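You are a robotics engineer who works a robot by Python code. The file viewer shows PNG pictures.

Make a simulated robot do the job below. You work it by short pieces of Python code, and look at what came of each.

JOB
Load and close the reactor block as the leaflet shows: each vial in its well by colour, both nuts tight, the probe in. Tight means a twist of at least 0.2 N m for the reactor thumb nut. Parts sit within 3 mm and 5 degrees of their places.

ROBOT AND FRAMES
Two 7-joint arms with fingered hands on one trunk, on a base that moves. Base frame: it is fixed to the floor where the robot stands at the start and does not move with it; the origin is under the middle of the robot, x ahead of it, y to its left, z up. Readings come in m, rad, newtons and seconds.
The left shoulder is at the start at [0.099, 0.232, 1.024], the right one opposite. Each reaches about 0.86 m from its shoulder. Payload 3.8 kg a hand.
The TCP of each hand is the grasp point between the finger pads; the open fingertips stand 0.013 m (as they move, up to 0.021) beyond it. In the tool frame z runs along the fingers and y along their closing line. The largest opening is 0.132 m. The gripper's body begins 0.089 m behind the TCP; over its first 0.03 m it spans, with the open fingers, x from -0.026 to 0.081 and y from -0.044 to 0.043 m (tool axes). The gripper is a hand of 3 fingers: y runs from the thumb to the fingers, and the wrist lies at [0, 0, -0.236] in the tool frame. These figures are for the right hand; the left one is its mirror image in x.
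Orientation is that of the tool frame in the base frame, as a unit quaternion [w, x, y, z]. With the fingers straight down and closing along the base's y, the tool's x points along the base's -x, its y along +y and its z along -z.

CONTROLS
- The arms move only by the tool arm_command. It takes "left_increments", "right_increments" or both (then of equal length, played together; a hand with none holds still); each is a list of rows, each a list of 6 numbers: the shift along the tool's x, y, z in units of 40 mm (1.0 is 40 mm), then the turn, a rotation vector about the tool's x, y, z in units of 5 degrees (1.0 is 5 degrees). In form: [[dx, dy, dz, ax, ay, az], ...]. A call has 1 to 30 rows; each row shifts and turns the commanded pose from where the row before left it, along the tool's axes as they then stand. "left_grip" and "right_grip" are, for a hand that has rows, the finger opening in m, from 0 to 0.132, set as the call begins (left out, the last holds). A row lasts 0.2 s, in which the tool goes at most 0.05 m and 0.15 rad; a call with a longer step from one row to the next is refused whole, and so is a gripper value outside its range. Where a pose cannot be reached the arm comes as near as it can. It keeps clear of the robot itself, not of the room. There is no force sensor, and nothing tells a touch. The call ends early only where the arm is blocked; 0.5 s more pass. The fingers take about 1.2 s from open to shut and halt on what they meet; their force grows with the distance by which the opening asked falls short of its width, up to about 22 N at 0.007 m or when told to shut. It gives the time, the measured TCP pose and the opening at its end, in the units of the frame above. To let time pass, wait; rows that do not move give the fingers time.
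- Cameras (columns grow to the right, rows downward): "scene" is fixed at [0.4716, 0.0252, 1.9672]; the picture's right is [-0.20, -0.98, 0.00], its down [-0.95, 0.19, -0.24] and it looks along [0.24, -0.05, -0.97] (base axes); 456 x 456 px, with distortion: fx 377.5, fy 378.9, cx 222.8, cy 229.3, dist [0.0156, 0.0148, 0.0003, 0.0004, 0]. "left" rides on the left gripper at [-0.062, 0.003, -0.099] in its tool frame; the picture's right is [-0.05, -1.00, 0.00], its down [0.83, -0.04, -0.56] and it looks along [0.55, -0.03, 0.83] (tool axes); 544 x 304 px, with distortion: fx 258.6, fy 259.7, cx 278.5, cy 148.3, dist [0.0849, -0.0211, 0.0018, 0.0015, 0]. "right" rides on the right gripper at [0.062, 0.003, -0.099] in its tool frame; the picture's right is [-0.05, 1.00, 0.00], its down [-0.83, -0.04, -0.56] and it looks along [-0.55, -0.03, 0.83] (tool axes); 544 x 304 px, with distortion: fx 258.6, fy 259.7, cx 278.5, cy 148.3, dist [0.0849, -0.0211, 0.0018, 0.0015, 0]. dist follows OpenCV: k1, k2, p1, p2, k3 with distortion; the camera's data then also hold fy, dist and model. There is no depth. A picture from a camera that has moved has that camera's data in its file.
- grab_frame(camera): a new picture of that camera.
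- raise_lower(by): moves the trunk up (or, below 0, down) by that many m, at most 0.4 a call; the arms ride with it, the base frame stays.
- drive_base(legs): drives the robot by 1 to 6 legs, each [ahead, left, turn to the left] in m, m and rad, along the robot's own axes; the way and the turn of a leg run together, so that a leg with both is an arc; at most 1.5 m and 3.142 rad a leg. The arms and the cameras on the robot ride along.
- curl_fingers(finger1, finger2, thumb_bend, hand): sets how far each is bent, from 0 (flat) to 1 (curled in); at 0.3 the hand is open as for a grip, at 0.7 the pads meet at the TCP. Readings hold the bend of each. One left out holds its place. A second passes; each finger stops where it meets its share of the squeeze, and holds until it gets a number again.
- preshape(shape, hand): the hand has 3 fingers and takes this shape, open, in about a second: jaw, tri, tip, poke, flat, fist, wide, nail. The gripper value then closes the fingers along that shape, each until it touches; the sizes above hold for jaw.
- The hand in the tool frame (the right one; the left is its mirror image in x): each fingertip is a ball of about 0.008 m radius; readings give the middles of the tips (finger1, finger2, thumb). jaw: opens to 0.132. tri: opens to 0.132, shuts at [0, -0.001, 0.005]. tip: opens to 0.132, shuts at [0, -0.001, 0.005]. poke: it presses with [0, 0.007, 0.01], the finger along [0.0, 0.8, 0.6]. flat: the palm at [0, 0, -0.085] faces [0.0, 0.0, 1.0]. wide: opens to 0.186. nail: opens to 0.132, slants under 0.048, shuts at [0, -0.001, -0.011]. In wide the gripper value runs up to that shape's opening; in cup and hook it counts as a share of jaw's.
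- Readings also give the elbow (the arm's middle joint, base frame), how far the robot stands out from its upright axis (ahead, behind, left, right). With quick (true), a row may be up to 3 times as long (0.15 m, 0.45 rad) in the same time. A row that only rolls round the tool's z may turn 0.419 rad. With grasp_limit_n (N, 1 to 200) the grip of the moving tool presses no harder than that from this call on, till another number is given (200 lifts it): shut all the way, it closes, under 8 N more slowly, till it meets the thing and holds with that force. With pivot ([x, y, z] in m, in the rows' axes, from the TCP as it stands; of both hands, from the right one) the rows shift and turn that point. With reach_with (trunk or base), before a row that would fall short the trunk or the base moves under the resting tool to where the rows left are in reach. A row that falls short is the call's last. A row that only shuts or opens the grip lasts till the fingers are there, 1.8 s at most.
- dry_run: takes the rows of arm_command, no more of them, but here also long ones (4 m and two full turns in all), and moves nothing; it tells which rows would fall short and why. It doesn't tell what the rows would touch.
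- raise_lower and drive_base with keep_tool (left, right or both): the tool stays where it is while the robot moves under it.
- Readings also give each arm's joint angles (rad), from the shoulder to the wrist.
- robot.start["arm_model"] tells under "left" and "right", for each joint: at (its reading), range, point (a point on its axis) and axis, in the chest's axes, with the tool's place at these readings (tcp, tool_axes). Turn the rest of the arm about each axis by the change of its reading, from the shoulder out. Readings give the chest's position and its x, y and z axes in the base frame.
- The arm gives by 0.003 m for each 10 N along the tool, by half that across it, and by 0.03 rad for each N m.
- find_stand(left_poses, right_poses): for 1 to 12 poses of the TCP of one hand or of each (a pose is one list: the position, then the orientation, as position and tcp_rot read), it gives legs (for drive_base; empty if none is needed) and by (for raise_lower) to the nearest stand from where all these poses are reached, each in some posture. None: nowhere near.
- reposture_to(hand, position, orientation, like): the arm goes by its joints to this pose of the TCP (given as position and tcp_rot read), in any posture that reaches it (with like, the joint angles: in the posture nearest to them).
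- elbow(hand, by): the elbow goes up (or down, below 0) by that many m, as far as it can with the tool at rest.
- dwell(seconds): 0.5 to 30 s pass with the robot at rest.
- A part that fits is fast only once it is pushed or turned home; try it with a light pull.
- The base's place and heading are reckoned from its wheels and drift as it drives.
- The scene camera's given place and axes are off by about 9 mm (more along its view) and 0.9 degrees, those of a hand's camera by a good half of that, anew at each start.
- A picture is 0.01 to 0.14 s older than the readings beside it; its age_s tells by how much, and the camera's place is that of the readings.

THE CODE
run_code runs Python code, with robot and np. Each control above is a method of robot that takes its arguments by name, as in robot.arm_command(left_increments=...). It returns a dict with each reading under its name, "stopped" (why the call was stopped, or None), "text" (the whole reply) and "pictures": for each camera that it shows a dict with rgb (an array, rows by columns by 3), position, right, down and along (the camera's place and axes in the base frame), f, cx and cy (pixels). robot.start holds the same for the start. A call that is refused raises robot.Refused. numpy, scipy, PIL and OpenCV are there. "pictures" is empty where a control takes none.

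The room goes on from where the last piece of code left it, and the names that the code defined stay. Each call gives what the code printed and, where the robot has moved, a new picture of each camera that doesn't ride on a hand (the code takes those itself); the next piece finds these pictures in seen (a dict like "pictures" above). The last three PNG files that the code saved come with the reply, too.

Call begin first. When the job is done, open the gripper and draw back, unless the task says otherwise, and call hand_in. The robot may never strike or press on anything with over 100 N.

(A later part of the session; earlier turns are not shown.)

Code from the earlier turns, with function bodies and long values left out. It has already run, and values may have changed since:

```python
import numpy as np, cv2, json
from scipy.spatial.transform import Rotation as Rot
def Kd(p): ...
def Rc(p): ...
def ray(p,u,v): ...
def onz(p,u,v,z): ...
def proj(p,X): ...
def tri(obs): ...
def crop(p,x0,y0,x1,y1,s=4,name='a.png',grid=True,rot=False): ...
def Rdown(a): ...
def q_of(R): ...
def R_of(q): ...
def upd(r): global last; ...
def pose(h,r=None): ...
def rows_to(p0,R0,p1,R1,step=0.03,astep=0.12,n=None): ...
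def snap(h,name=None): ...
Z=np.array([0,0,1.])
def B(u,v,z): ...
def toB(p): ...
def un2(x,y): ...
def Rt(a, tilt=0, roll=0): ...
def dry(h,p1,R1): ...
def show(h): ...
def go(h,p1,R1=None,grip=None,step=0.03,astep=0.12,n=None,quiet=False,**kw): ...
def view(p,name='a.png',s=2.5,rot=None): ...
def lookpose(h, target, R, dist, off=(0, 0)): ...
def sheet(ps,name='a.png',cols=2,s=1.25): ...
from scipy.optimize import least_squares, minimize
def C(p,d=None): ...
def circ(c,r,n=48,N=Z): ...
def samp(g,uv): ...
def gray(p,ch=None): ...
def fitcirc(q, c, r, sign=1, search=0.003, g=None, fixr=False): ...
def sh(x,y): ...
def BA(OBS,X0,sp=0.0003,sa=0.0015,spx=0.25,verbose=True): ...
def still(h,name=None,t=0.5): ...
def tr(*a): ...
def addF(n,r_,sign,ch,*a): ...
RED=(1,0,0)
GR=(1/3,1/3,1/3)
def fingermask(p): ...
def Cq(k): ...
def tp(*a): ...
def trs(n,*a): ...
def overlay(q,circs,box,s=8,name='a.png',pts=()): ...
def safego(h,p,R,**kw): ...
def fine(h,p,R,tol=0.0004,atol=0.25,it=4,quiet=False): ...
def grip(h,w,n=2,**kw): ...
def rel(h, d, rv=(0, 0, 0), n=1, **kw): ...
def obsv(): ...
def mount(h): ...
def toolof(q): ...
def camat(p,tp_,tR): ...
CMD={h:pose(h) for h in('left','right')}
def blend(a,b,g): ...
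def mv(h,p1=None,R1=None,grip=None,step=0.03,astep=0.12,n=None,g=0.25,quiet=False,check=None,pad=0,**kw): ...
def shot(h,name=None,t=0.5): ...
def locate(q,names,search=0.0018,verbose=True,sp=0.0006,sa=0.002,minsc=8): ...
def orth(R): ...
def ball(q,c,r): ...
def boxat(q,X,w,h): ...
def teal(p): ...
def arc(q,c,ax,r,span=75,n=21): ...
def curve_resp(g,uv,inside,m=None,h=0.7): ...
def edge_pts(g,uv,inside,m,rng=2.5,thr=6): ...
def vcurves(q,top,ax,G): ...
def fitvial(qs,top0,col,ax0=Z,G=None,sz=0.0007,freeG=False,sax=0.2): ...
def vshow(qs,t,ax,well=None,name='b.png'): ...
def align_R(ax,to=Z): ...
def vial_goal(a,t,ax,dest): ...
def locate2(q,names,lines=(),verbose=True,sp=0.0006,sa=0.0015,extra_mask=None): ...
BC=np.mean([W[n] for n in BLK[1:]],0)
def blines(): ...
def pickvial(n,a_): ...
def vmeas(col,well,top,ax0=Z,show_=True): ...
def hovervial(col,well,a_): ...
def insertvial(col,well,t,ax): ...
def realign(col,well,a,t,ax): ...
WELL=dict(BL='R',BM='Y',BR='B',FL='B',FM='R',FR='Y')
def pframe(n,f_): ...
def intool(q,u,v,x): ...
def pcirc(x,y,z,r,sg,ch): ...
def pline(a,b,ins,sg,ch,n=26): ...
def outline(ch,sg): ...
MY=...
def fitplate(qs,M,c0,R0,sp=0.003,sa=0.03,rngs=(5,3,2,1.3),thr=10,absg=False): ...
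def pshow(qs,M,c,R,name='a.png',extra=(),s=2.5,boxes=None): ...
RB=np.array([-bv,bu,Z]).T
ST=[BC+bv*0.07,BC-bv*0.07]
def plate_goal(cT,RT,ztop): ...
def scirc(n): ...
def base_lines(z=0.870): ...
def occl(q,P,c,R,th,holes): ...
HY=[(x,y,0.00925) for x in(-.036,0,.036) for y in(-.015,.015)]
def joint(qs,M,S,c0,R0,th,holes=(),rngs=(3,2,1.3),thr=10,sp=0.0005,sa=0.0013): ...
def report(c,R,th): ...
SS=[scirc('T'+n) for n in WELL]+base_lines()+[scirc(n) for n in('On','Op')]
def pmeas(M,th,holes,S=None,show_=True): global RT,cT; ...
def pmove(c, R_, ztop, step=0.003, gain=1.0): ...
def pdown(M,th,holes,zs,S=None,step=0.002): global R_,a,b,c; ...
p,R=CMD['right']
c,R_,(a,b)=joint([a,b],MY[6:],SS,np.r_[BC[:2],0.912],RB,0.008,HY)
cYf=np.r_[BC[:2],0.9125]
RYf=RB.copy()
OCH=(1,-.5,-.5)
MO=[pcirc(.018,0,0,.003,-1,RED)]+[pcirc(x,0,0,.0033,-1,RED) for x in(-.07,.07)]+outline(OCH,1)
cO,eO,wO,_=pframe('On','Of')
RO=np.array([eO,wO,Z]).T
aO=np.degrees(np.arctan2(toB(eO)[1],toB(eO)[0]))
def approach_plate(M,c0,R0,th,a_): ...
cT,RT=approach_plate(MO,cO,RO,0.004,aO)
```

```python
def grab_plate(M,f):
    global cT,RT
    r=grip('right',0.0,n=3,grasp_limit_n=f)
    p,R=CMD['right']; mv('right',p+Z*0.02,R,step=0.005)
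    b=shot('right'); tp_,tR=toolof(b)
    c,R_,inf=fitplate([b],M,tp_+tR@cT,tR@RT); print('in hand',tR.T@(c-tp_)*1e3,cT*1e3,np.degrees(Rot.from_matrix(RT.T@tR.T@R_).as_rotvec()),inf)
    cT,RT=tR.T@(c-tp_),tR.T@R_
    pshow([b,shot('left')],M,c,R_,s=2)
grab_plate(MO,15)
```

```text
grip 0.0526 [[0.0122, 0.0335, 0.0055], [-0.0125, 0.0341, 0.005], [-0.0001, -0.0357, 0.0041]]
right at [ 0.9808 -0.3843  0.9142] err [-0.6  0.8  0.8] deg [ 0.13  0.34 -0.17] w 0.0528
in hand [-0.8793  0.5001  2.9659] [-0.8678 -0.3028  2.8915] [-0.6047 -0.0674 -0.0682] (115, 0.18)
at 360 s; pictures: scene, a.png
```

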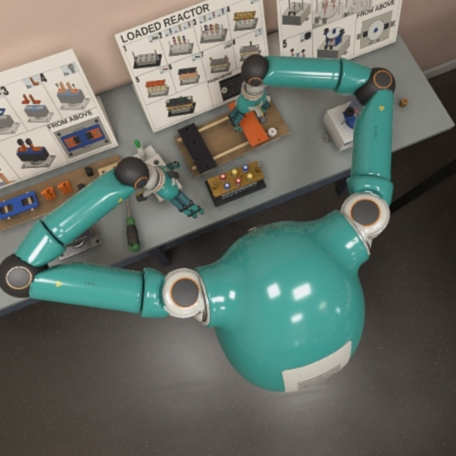

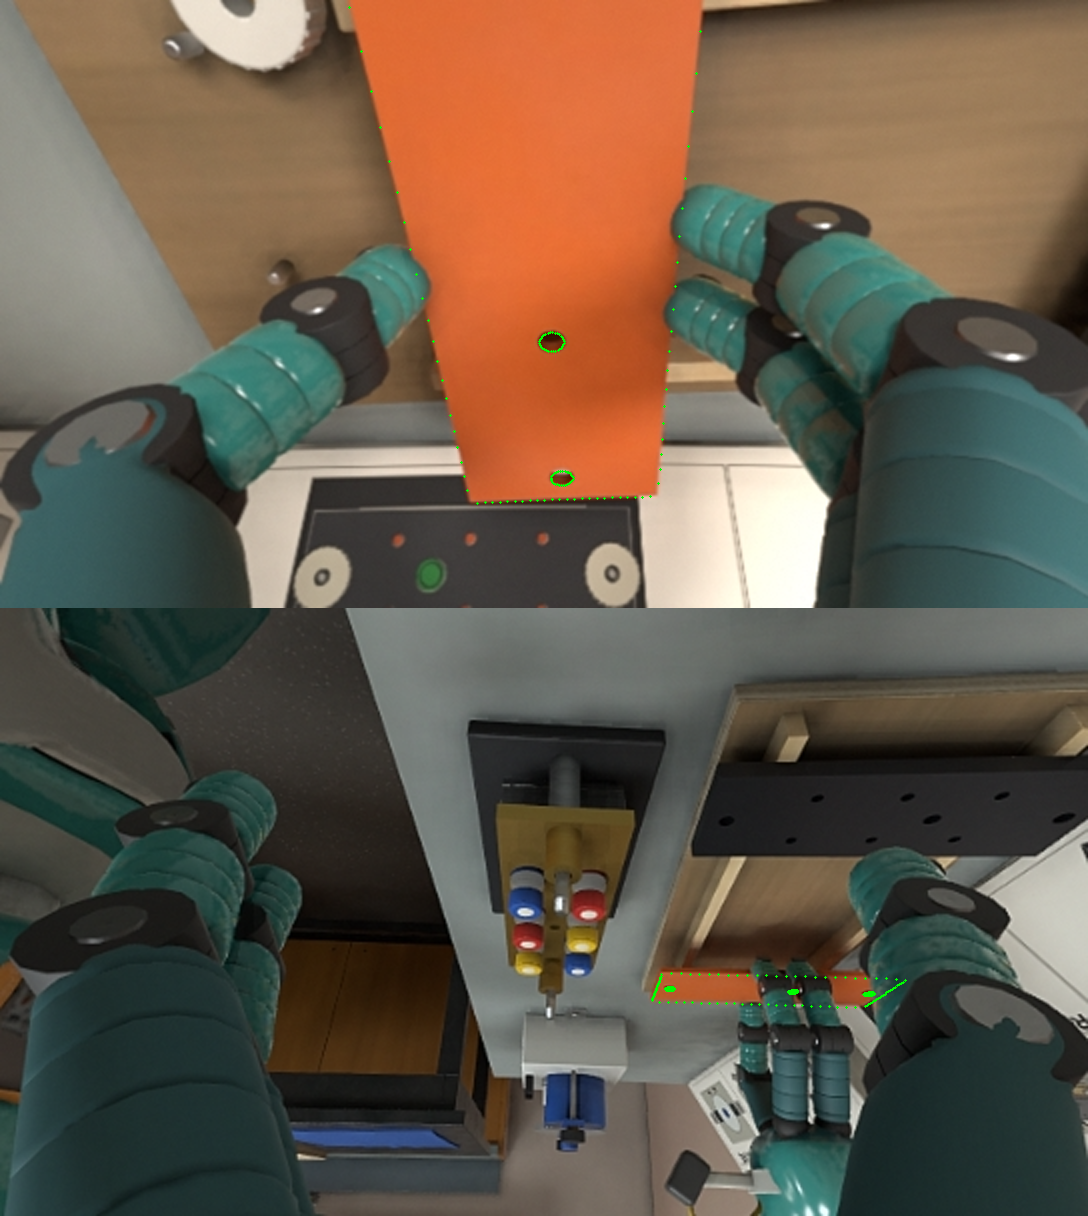

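```python
def worldM(M,c,R): return [(c+P@R.T,c+R@ins,sg,ch) for P,ins,sg,ch in M]
SS=[scirc('T'+n) for n in WELL]+base_lines()
def carry_plate(M,th):
    global c,R_,a,b
    p,R=CMD['right']; mv('right',np.r_[p[:2],0.985],R,step=0.015,quiet=True)
    p,R=plate_goal(cT,RT,0.985)
    mv('right',B(0.93,-0.30,0.985),R,step=0.015,astep=0.1,quiet=True)
    mv('right',p,R,step=0.015,quiet=True)
    p,R=plate_goal(cT,RT,0.9503+th+0.012); mv('right',p,R,step=0.006)
    c,R_,a,b=pmeas(M,th,())
    pmove(c,R_,0.9503+th+0.003,gain=0.8)
    c,R_,a,b=pmeas(M,th,())
carry_plate(MO,0.004)
```

```text
right at [ 0.822  -0.2756  0.9694] err [-0.4 -1.   0.1] deg [0.19 0.09 0.21] w 0.0526
joint [(0, 0, 123), (0, 1, 172), (1, 1, 115)] med 0.14 [ 0.5 -0.3 -2.7  0.2  0.4  0.1 -0.1 -0.6 -0.2  0.  -0.1  0. ]
 hole L [-1.31 -0.2  12.61] hole R [-0.91 -0.2  12.15] rot [ 0.19 -0.51  0.17] top z 0.9667
 in-hand change mm [ 0.12 -0.39  0.14] deg [-0.62  0.01  0.01]
right at [ 0.8234 -0.2742  0.9599] err [ 0.1  0.4 -0. ] deg [-0.16  0.02  0.29] w 0.0526
joint [(0, 0, 49), (0, 1, 172), (1, 1, 115)] med 0.16 [ 0.5 -0.3 -3.6  0.8  0.6  0.1 -0.6 -0.1 -1.  -0.1 -0.3  0. ]
 hole L [-0.5   0.78  3.69] hole R [-0.07  0.78  4.4 ] rot [-0.29 -0.12  0.18] top z 0.9583
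 in-hand change mm [-0.01  0.01  0.01] deg [0.08 0.01 0.01]
at 372 s; pictures: scene, a.png
```

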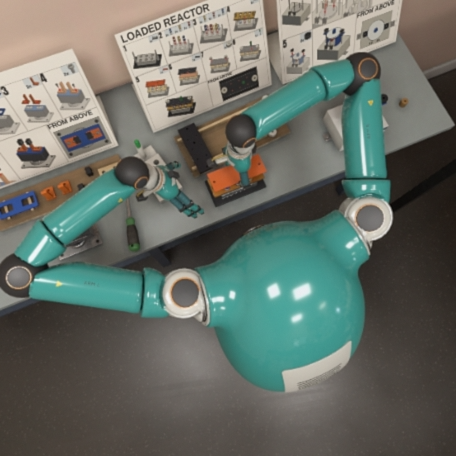

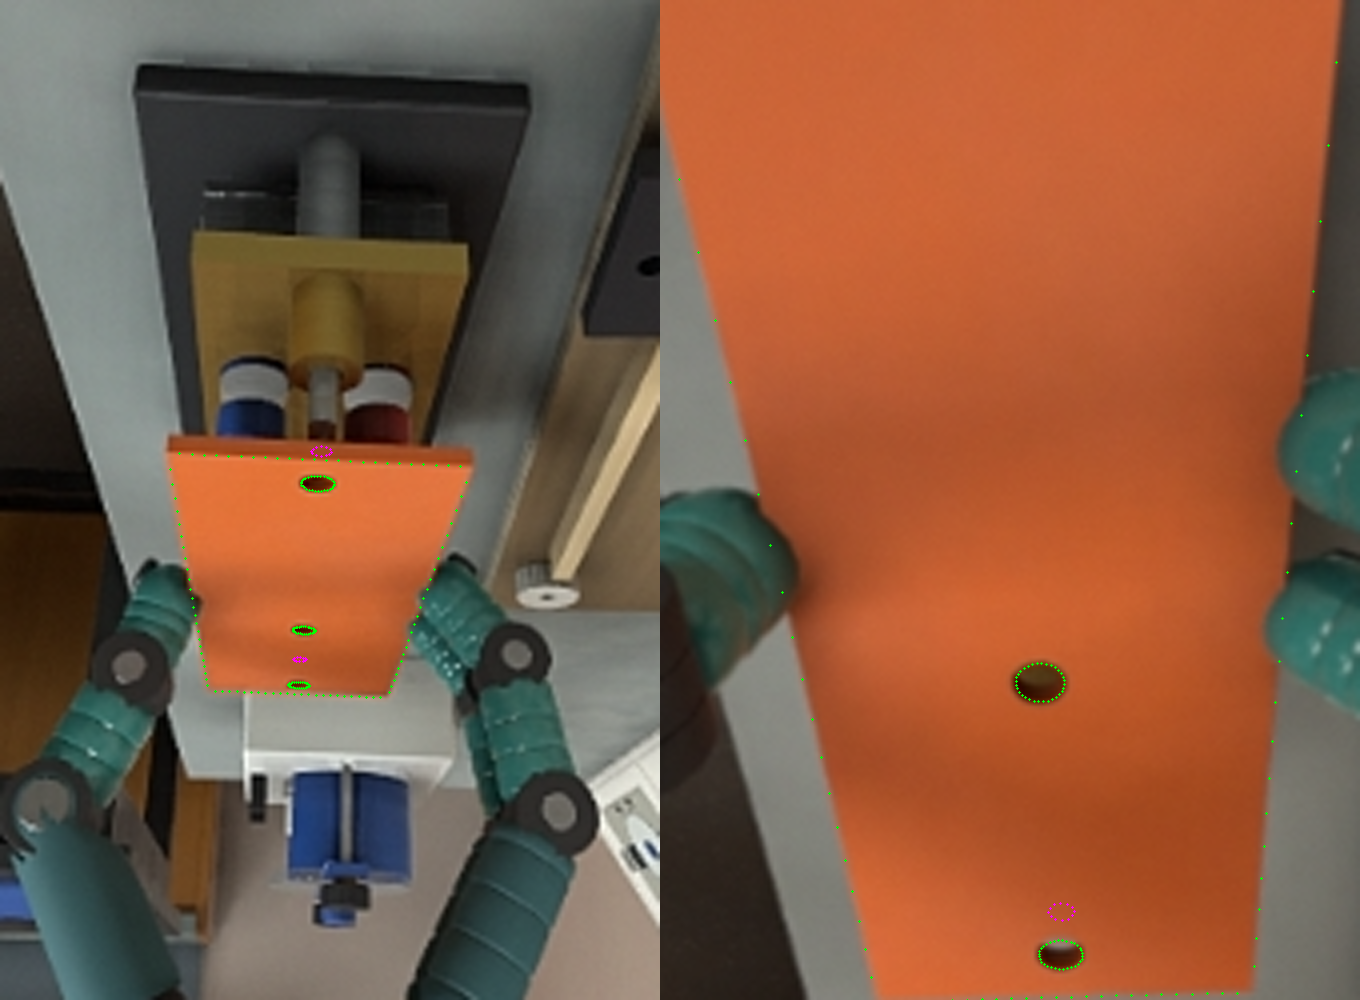

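```python
LD=np.array([0.6,-0.55,-1.1,-1.2,0.2,2.0])*1e-3
def joint2(qs,M,c0,R0,sps,rngs=(3,2,1.3),thr=10):
    ms=[teal(q) for q in qs]; gs=[{ch:gray(q,ch) for ch in {m[3] for m in M}} for q in qs]
    n=len(qs); un=lambda x:(c0+x[:3],Rot.from_rotvec(x[3:6]).as_matrix()@R0,[C(q,x[6+6*i:12+6*i]) for i,q in enumerate(qs)]); x=np.zeros(6+8*n)
    for rng in rngs:
        c,R,qq=un(x); ed=[]
        for i,(q,m,g) in enumerate(zip(qq,ms,gs)):
            for (P,ins,sg,ch) in M:
                Pw=c+P@R.T; v=Pw-q['position']; vis=(v@q['along'])/np.linalg.norm(v,axis=1)>0.58
                if vis.sum()<4: continue
                e,nn,ok=edge_pts(sg*g[ch],proj(q,Pw[vis]),proj(q,c+R@ins)[0],m,rng,thr)
                if ok.any(): ed.append((i,int(len(P)==32),P[vis][ok],e[ok],nn[ok]))
        ed2=[(i,t,)+tuple(np.vstack([k[j] for k in ed if k[:2]==(i,t)]) for j in(2,3,4)) for i in range(n) for t in(0,1) if any(k[:2]==(i,t) for k in ed)]
        def f(x):
            c,R,qq=un(x); bs=x[6+6*n:]*1e3
            return np.concatenate([(((proj(qq[i],c+P@R.T)-e)*nn).sum(1)+bs[2*i+t])/0.8 for i,t,P,e,nn in ed2]+[x[:3]/0.005,x[3:6]/0.05,x[6:6+6*n]/np.concatenate([np.r_[[a_]*3,[b_]*3] for a_,b_ in sps]),bs/0.4])
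        res=least_squares(f,x,x_scale=1e-3,loss='soft_l1',f_scale=0.5); x=res.x
    c,R,qq=un(x); print('joint2',[(i,t,len(P)) for i,t,P,_,_ in ed2],'med',round(float(np.median(np.abs(res.fun[:-len(x)])))*0.8,2),np.round(x[6:]*1e3,1))
    return c,R,qq
aref=C(shot('left'),LD)
def pmeas(M,th,holes=(),S=None,show_=True):
    global cT,RT
    a=dict(aref); a['rgb']=shot('left')['rgb']; b=shot('right'); tp_,tR=toolof(b)
    c,R_,(a,b)=joint2([a,b],M,tp_+tR@cT,tR@RT,[(0.00005,0.0001),(0.0003,0.0008)]); report(c,R_,th)
    tp_,tR=toolof(b); c2,R2=tR.T@(c-tp_),tR.T@R_
    print(' in-hand change mm',np.round((c2-cT)*1e3,2),'deg',np.round(np.degrees(Rot.from_matrix(R2@RT.T).as_rotvec()),2)); cT,RT=c2,R2
    if show_: pshow([a,b],M,c,R_,extra=[circ(s_,0.002,12) for s_ in ST]+[k[0] for k in worldM(MY[7:],cYf,RYf)+base_lines()],s=4,boxes=[(200,40,365,290),(180,0,355,250)])
    return c,R_,a,b
c,R_,a,b=pmeas(MO,0.004)
```

```text
joint2 [(0, 0, 68), (0, 1, 96), (1, 0, 56), (1, 1, 58)] med 0.08 [ 0.  -0.   0.   0.   0.  -0.  -0.6  0.3 -0.1 -0.3 -0.2  0.1 -0.  -0.2  0.1 -0.3]
 hole L [-0.47 -0.03  3.42] hole R [-0.09 -0.03  4.02] rot [-0.24 -0.26  0.16] top z 0.958
 in-hand change mm [ 0.02 -0.01 -0.12] deg [-0.14  0.06  0.02]
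at 373 s; pictures: scene, a.png
```

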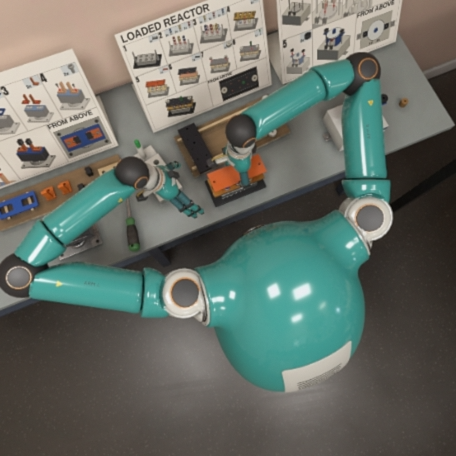

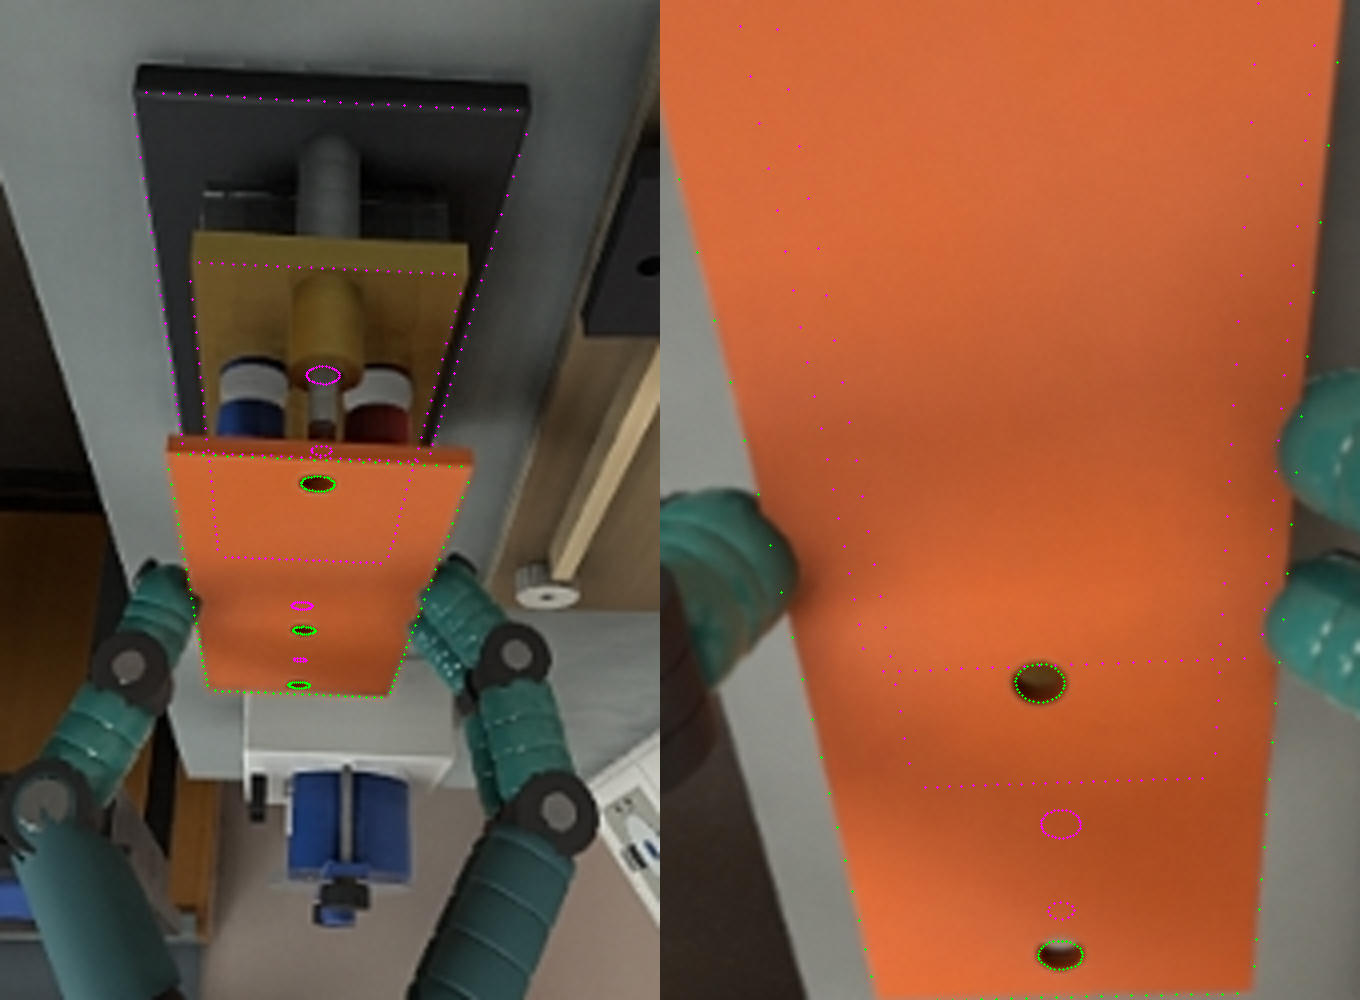

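```python
pdown(MO,0.004,(),[0.9515,0.946,0.9375],step=0.0015)
```

```text
right at [ 0.8248 -0.2755  0.9546] err [ 1.4 -0.9  1.2] deg [-0.24  0.08 -0.06] w 0.0526
joint2 [(0, 0, 74), (0, 1, 96), (1, 0, 58), (1, 1, 64)] med 0.1 [ 0.   0.  -0.  -0.   0.  -0.  -1.4 -0.1  0.1 -0.  -0.1 -0.  -0.1 -0.1  0.  -0.3]
 hole L [ 0.15 -0.48 -3.32] hole R [-0.22 -0.48 -2.9 ] rot [-0.17  0.12 -0.15] top z 0.9512
 in-hand change mm [-0.22 -0.01  0.25] deg [ 0.18 -0.03 -0.02]
right at [ 0.8239 -0.2762  0.9484] err [ 0.4 -1.7  0.2] deg [-0.31  0.13 -0.12] w 0.0526
joint2 [(0, 0, 69), (0, 1, 66), (1, 0, 57), (1, 1, 49)] med 0.11 [ 0.   0.   0.  -0.   0.  -0.  -0.6 -1.   0.1 -0.  -0.1 -0.  -0.1 -0.3 -0.1 -0.5]
 hole L [-0.37 -0.53 -9.62] hole R [-0.66 -0.53 -9.14] rot [-0.2   0.01 -0.12] top z 0.9449
 in-hand change mm [-0.17 -0.02  0.24] deg [-0.09 -0.02  0.02]
right at [ 0.8237 -0.2743  0.9421] err [ 0.1 -0.   1.3] deg [-0.39  0.13 -0.07] w 0.0526
joint2 [(0, 0, 68), (0, 1, 85), (1, 0, 56), (1, 1, 54)] med 0.1 [ 0.   0.   0.  -0.   0.  -0.  -0.7 -0.3  0.  -0.1 -0.1  0.  -0.  -0.1  0.1 -0.4]
 hole L [  0.12   0.2  -15.87] hole R [ -0.26   0.21 -15.33] rot [-0.22  0.04 -0.16] top z 0.9387
 in-hand change mm [ 0.3   0.03 -0.37] deg [-0.02 -0.02 -0.02]
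at 380 s; pictures: scene, a.png
```

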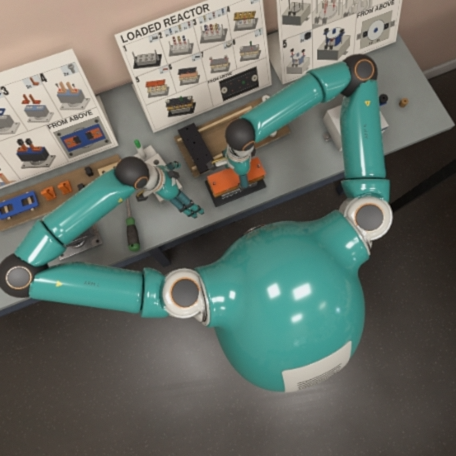

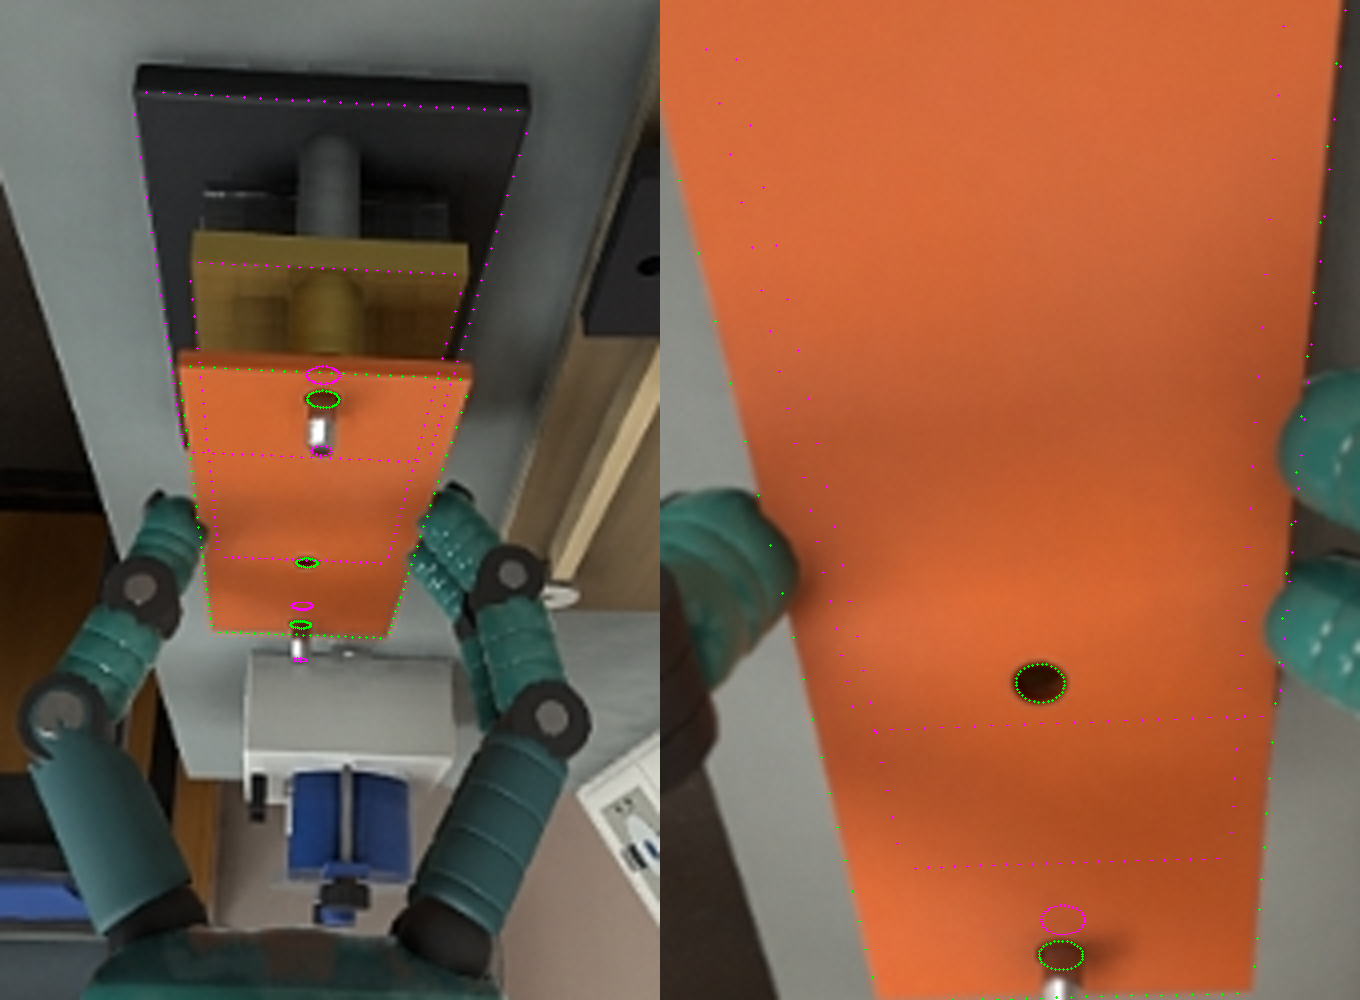

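```python
p,R=CMD['right']; mv('right',p-Z*0.002,R,g=0,step=0.0015)
c,R_,a,b=pmeas(MO,0.004,show_=False)
grip('right',0.072,n=3)
p,R=CMD['right']; mv('right',p+Z*0.06,R,step=0.012)
a=dict(aref); a['rgb']=shot('left')['rgb']; b=shot('right')
c,R_,(a,b)=joint2([a,b],MO,np.r_[BC[:2],0.9365],RB,[(0.00005,0.0001),(0.0004,0.001)]); report(c,R_,0.004)
cOf,ROf=c.copy(),R_.copy()
pshow([a,b],MO,c,R_,'b.png',extra=[circ(s_,0.002,12) for s_ in ST],s=4,boxes=[(200,40,365,290),(180,0,355,250)])
MK=[pcirc(x,y,0,0.002,-1,GR) for x in(-.036,0,.036) for y in(-.015,.015)]+[pcirc(.018,0,0,.003,-1,GR)]+[pcirc(x,0,0,.0033,-1,GR) for x in(-.07,.07)]+outline(GR,-1)
cK,eK,wK,_=pframe('Kn','Kf'); cK[2]=0.8947; RK=np.array([eK,wK,Z]).T
c,R_,inf=fitplate([Cq(k) for k in('dr2','dr3','dl1','dl2','cl0','cl1')],MK[:9],cK,RK,sp=0.002,sa=0.01,rngs=(2.5,1.5,1.2),thr=5); print(toB(c),toB(R_[:,0]),toB(R_[:,2]),inf)
cK=np.r_[c[:2],0.8947]; eK=R_[:,0]*[1,1,0]; eK/=np.linalg.norm(eK); RK=np.array([eK,np.cross(Z,eK),Z]).T
aK=np.degrees(np.arctan2(toB(eK)[1],toB(eK)[0])); print(aK)
pshow([Cq('dr2')],MK,cK,RK,'c.png',s=2)
```

```text
right at [ 0.824  -0.2741  0.9404] err [0.3 0.1 1.6] deg [-0.39  0.14 -0.16] w 0.0526
joint2 [(0, 0, 68), (0, 1, 85), (1, 0, 57), (1, 1, 56)] med 0.11 [ 0.   0.   0.  -0.   0.  -0.  -0.9 -0.9  0.   0.  -0.1  0.   0.  -0.1  0.1 -0.5]
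 hole L [  0.29   0.74 -17.51] hole R [ -0.06   0.75 -17.22] rot [-0.12  0.   -0.14] top z 0.9369
 in-hand change mm [ 0.04 -0.01 -0.22] deg [-0.03  0.1  -0.  ]
grip 0.072 [[0.0122, 0.0446, 0.0051], [-0.0123, 0.0445, 0.0055], [-0.0011, -0.045, 0.0043]]
right at [ 0.8228 -0.2767  1.0006] err [-0.9 -2.4  1.8] deg [-0.39  0.14 -0.16] w 0.072
joint2 [(0, 0, 90), (0, 1, 85), (1, 0, 61), (1, 1, 59)] med 0.12 [ 0.   0.   0.  -0.   0.  -0.  -0.4 -1.1 -0.  -0.  -0.2  0.  -0.  -0.1  0.  -0.3]
 hole L [  0.32   0.34 -17.78] hole R [ -0.04   0.34 -17.52] rot [-0.1   0.11 -0.15] top z 0.9366
[ 0.9689 -0.208   0.8948] [0.9975 0.0711 0.0046] [-0.0047  0.0007  1.    ] (1560, 0.2)
4.079479944934788
at 386 s; pictures: scene, b.png, c.png
```

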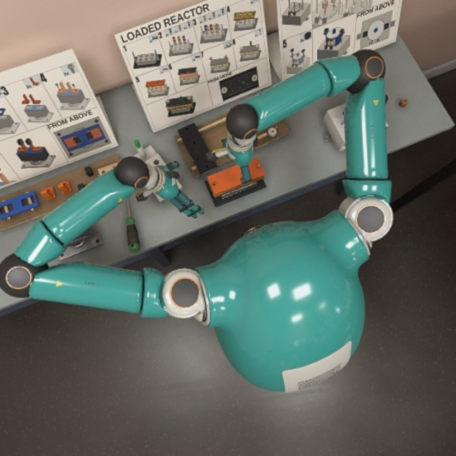

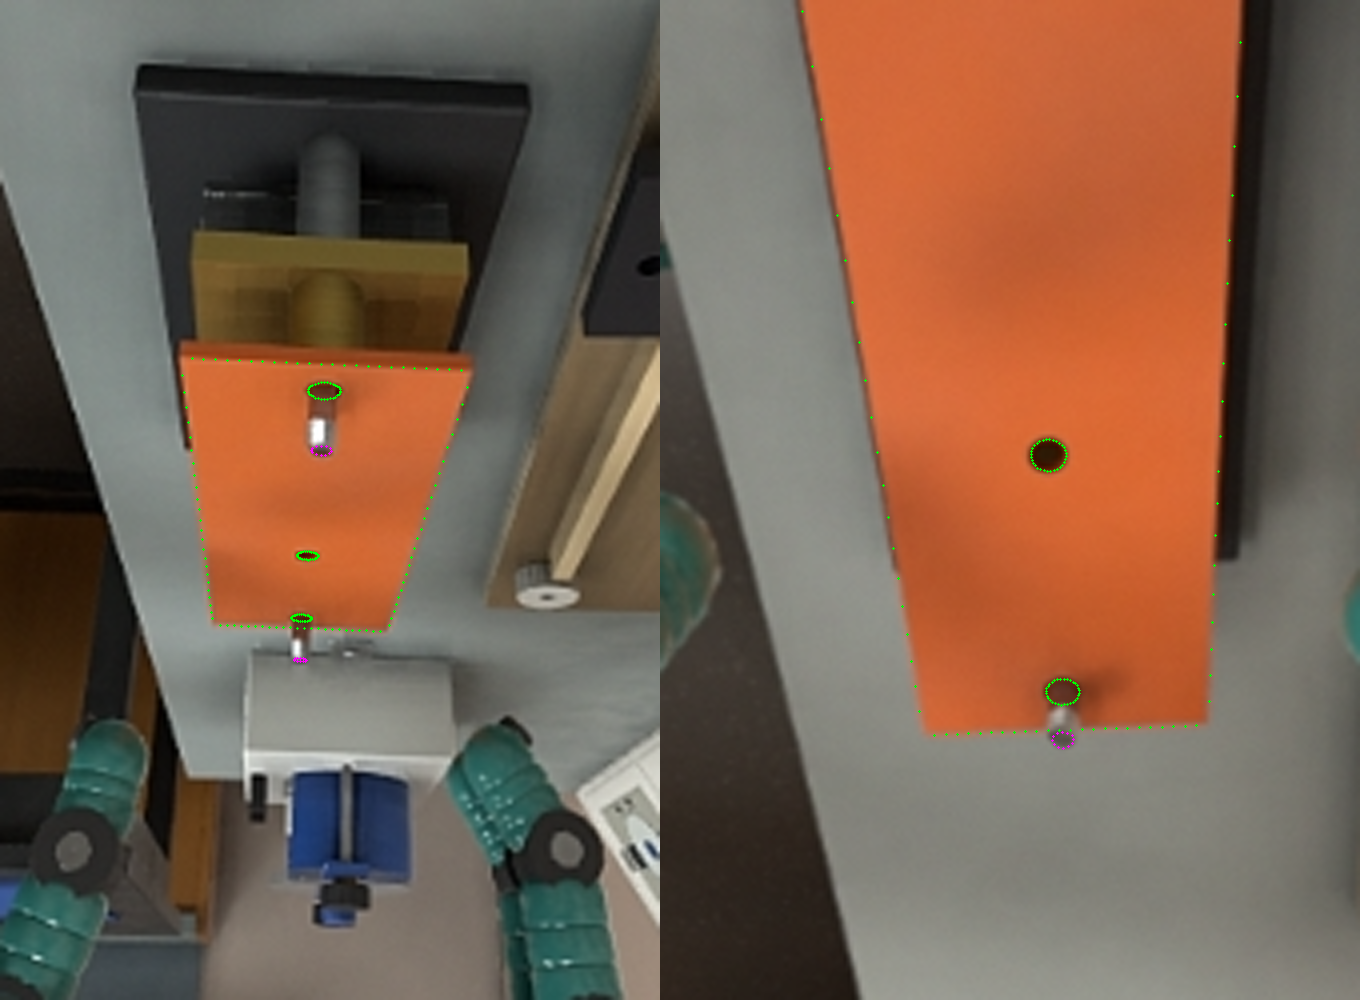

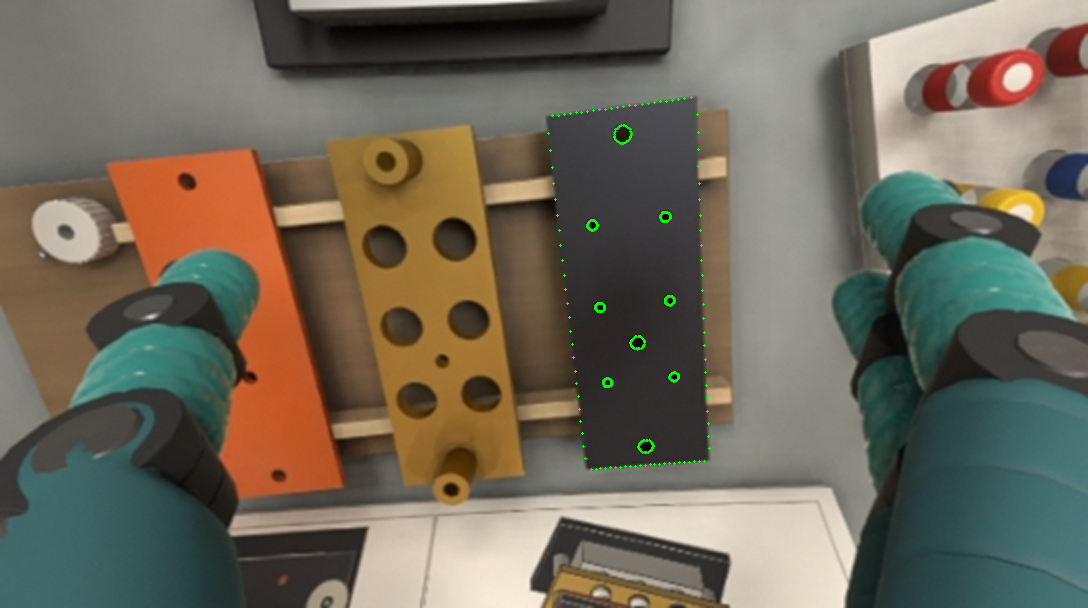

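```python
import functools
_fp=fitplate; _j2=joint2
fitplate=functools.partial(_fp,thr=5); joint2=functools.partial(_j2,thr=5)
mv('right',B(0.95,-0.30,1.0),Rt(184),grip=0.066)
cT,RT=approach_plate(MK,cK,RK,0.008,aK); print(cT)
```

```text
right at [ 0.9504 -0.2999  0.9993] err [ 0.4  0.1 -0.7] deg [ 0.11 -0.12  0.17] w 0.0654
right at [ 0.9685 -0.2066  1.0022] err [-0.4  1.4  2.2] deg [ 0.02  0.34 -0.02] w 0.0654
right at [ 0.9668 -0.2079  0.9149] err [-2.  -0.4 -0.5] deg [ 0.12  0.11 -0.03] w 0.0654
plate offset [-1.42  0.35  0.16] (292, 0.31) hand err [-0.63 -0.63 20.02] [-0.06  0.21 -0.01]
right at [ 0.9683 -0.2072  0.8963] err [-0.5  0.3  0.9] deg [-0.13 -0.34 -0.15] w 0.0654
plate offset [-1.31  1.24  1.33] (276, 0.35) hand err [ 0.91 -0.3  -0.39] [ 0.13 -0.42  0.  ]
[ 0.0009 -0.0001  0.0003]
at 394 s; pictures: scene, a.png
```

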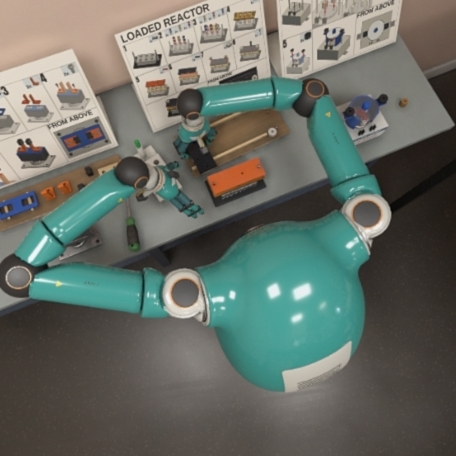

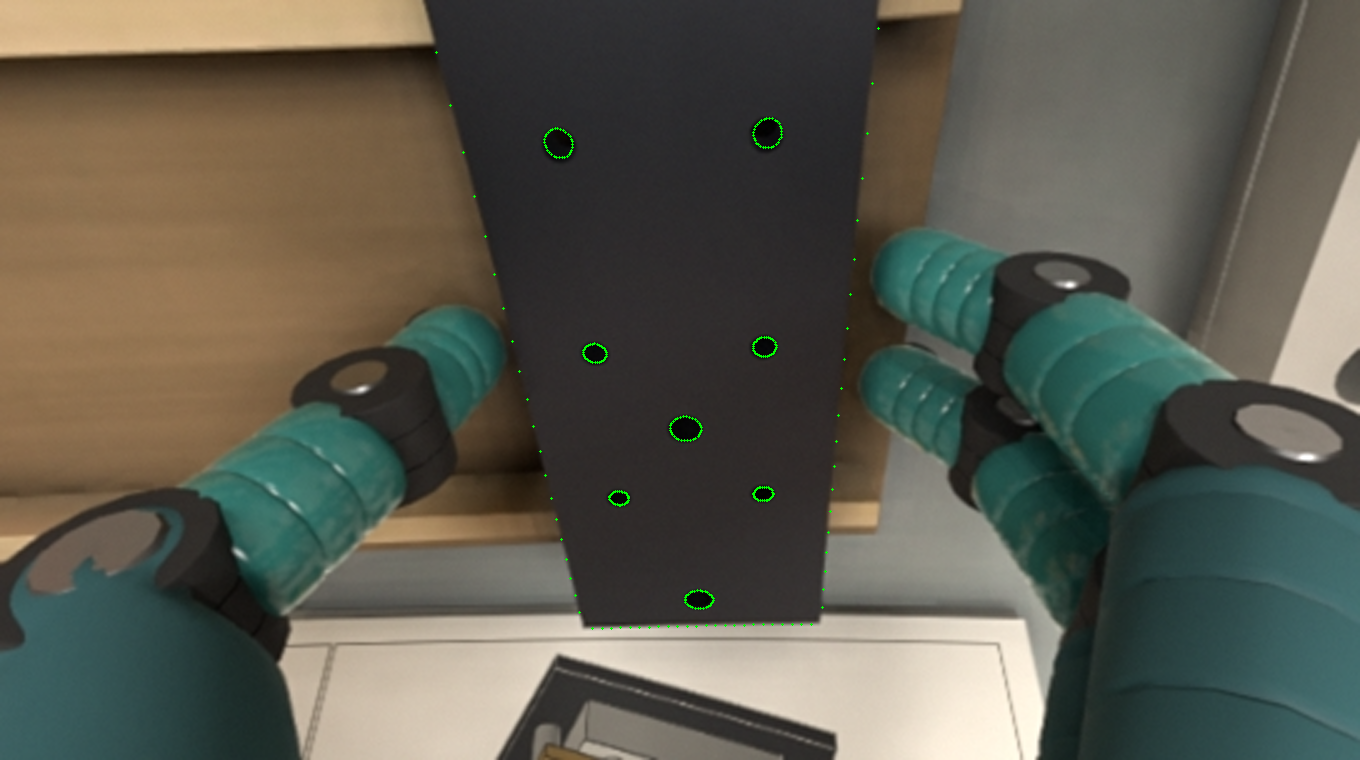

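```python
p,R=CMD['right']; mv('right',p+Z*0.0012,R,g=0); cT=cT+[0,0,0.0012]
grab_plate(MK,22)
p,R=CMD['right']; mv('right',np.r_[p[:2],0.95],R,step=0.015,quiet=True); mv('right',B(0.96,-0.30,0.985),R,step=0.015)
carry_plate(MK,0.008)
```

```text
right at [ 0.9694 -0.2063  0.898 ] err [0.5 1.2 1.4] deg [-0.02 -0.34 -0.15] w 0.0654
grip 0.0521 [[0.0113, 0.0342, 0.0051], [-0.0128, 0.0336, 0.0047], [0.0006, -0.0344, 0.0037]]
right at [ 0.9696 -0.2069  0.9182] err [0.7 0.6 1.6] deg [-0.13 -0.34 -0.02] w 0.0521
in hand [0.0696 0.6381 1.7788] [ 0.8848 -0.1375  1.508 ] [-0.2335  0.083   0.046 ] (261, 0.24)
right at [ 0.9598 -0.3012  0.9859] err [-0.2 -1.2  0.9] deg [ 0.01 -0.26  0.1 ] w 0.0521
right at [ 0.821  -0.2752  0.9716] err [-1.4  0.3 -0.5] deg [ 0.   -0.01 -0.04] w 0.0519
joint2 [(0, 0, 48), (0, 1, 278), (1, 0, 57), (1, 1, 229)] med 0.13 [ 0.   0.   0.  -0.   0.  -0.  -0.2 -0.6  0.  -0.1 -0.1  0.   0.1 -0.3  0.1 -0.5]
 hole L [-0.79  0.06 10.89] hole R [-0.98  0.06 11.69] rot [-0.33 -0.13 -0.07] top z 0.9696
 in-hand change mm [ 0.34 -0.21  0.11] deg [-0.08 -0.27 -0.01]
right at [ 0.8226 -0.2763  0.9655] err [-0.1 -0.8  1.8] deg [-0.14  0.28 -0.16] w 0.0519
joint2 [(0, 0, 49), (0, 1, 274), (1, 0, 57), (1, 1, 238)] med 0.14 [ 0.   0.  -0.  -0.   0.  -0.  -0.2 -0.2  0.2  0.2 -0.   0.   0.1 -0.2  0.2 -0.5]
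 hole L [0.01 1.2  3.1 ] hole R [-0.22  1.2   3.28] rot [-0.07  0.35 -0.1 ] top z 0.9615
 in-hand change mm [ 0.18  0.01 -0.23] deg [-0.07  0.07  0.02]
at 412 s; pictures: scene, a.png
```

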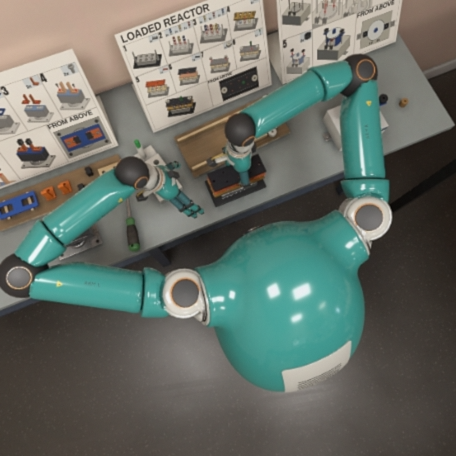

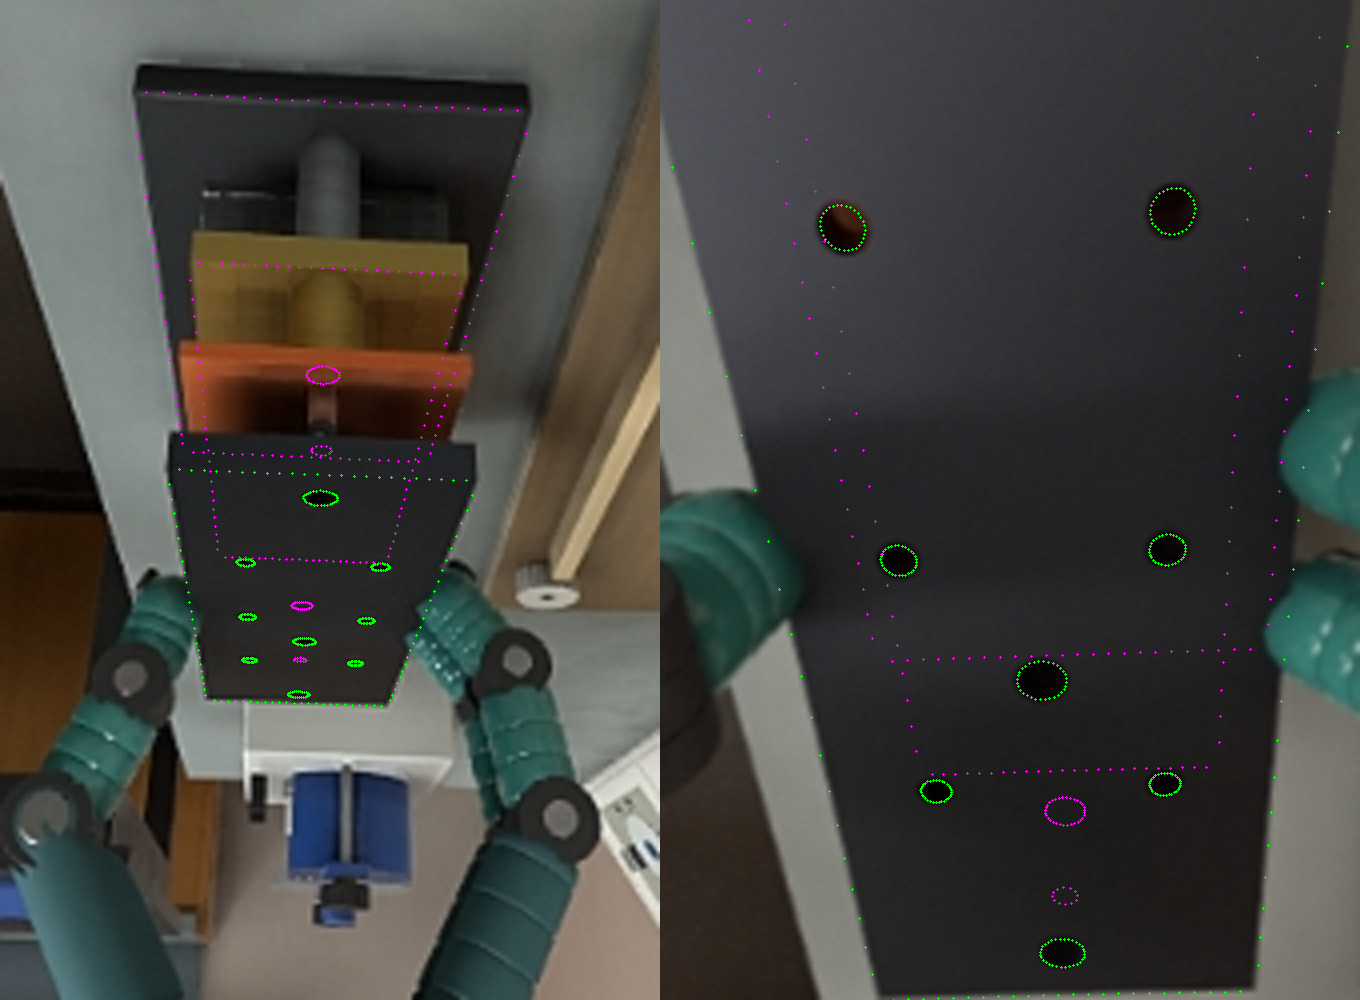

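```python
pmove(c,R_,0.9598,gain=0.55,step=0.002)
c,R_,a,b=pmeas(MK,0.008)
if np.linalg.norm((c-BC)[:2])<0.001:
    pdown(MK,0.008,(),[0.954,0.9465],step=0.0015)
```

```text
right at [ 0.8231 -0.2764  0.9621] err [ 0.3 -0.3  0.1] deg [ 0.1  -0.04 -0.14] w 0.0519
joint2 [(0, 0, 49), (0, 1, 276), (1, 0, 57), (1, 1, 231)] med 0.14 [ 0.   0.   0.  -0.   0.  -0.  -0.6 -1.2  0.1 -0.1 -0.2  0.2  0.1 -0.2  0.3 -0.5]
 hole L [-0.09  0.2   1.69] hole R [0.   0.2  1.56] rot [0.06 0.02 0.04] top z 0.9599
 in-hand change mm [-0.    0.01  0.07] deg [ 0.11 -0.11  0.04]
right at [ 0.8224 -0.2769  0.956 ] err [-0.4 -0.7 -0.1] deg [ 0.06  0.21 -0.04] w 0.0519
joint2 [(0, 0, 49), (0, 1, 274), (1, 0, 56), (1, 1, 232)] med 0.13 [ 0.   0.   0.   0.   0.  -0.  -0.3 -0.7 -0.1 -0.3 -0.1  0.1 -0.  -0.2  0.3 -0.5]
 hole L [ 0.16 -0.94 -4.68] hole R [ 0.27 -0.94 -4.74] rot [ 0.02 -0.    0.04] top z 0.9536
 in-hand change mm [-0.01 -0.    0.01] deg [ 0.   -0.02 -0.03]
right at [ 0.8238 -0.2759  0.9487] err [ 1.1  0.  -0.3] deg [ 0.14  0.13 -0.02] w 0.0519
joint2 [(0, 0, 48), (0, 1, 225), (1, 0, 56), (1, 1, 201)] med 0.12 [ 0.   0.  -0.  -0.   0.  -0.  -0.5 -1.2  0.3  0.1 -0.2  0.1  0.  -0.2  0.2 -0.6]
 hole L [  0.1    0.8  -11.13] hole R [  0.19   0.8  -11.34] rot [ 0.08 -0.01  0.04] top z 0.9471
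 in-hand change mm [-0.07 -0.01  0.06] deg [-0.03  0.07  0.  ]
at 418 s; pictures: scene, a.png
```

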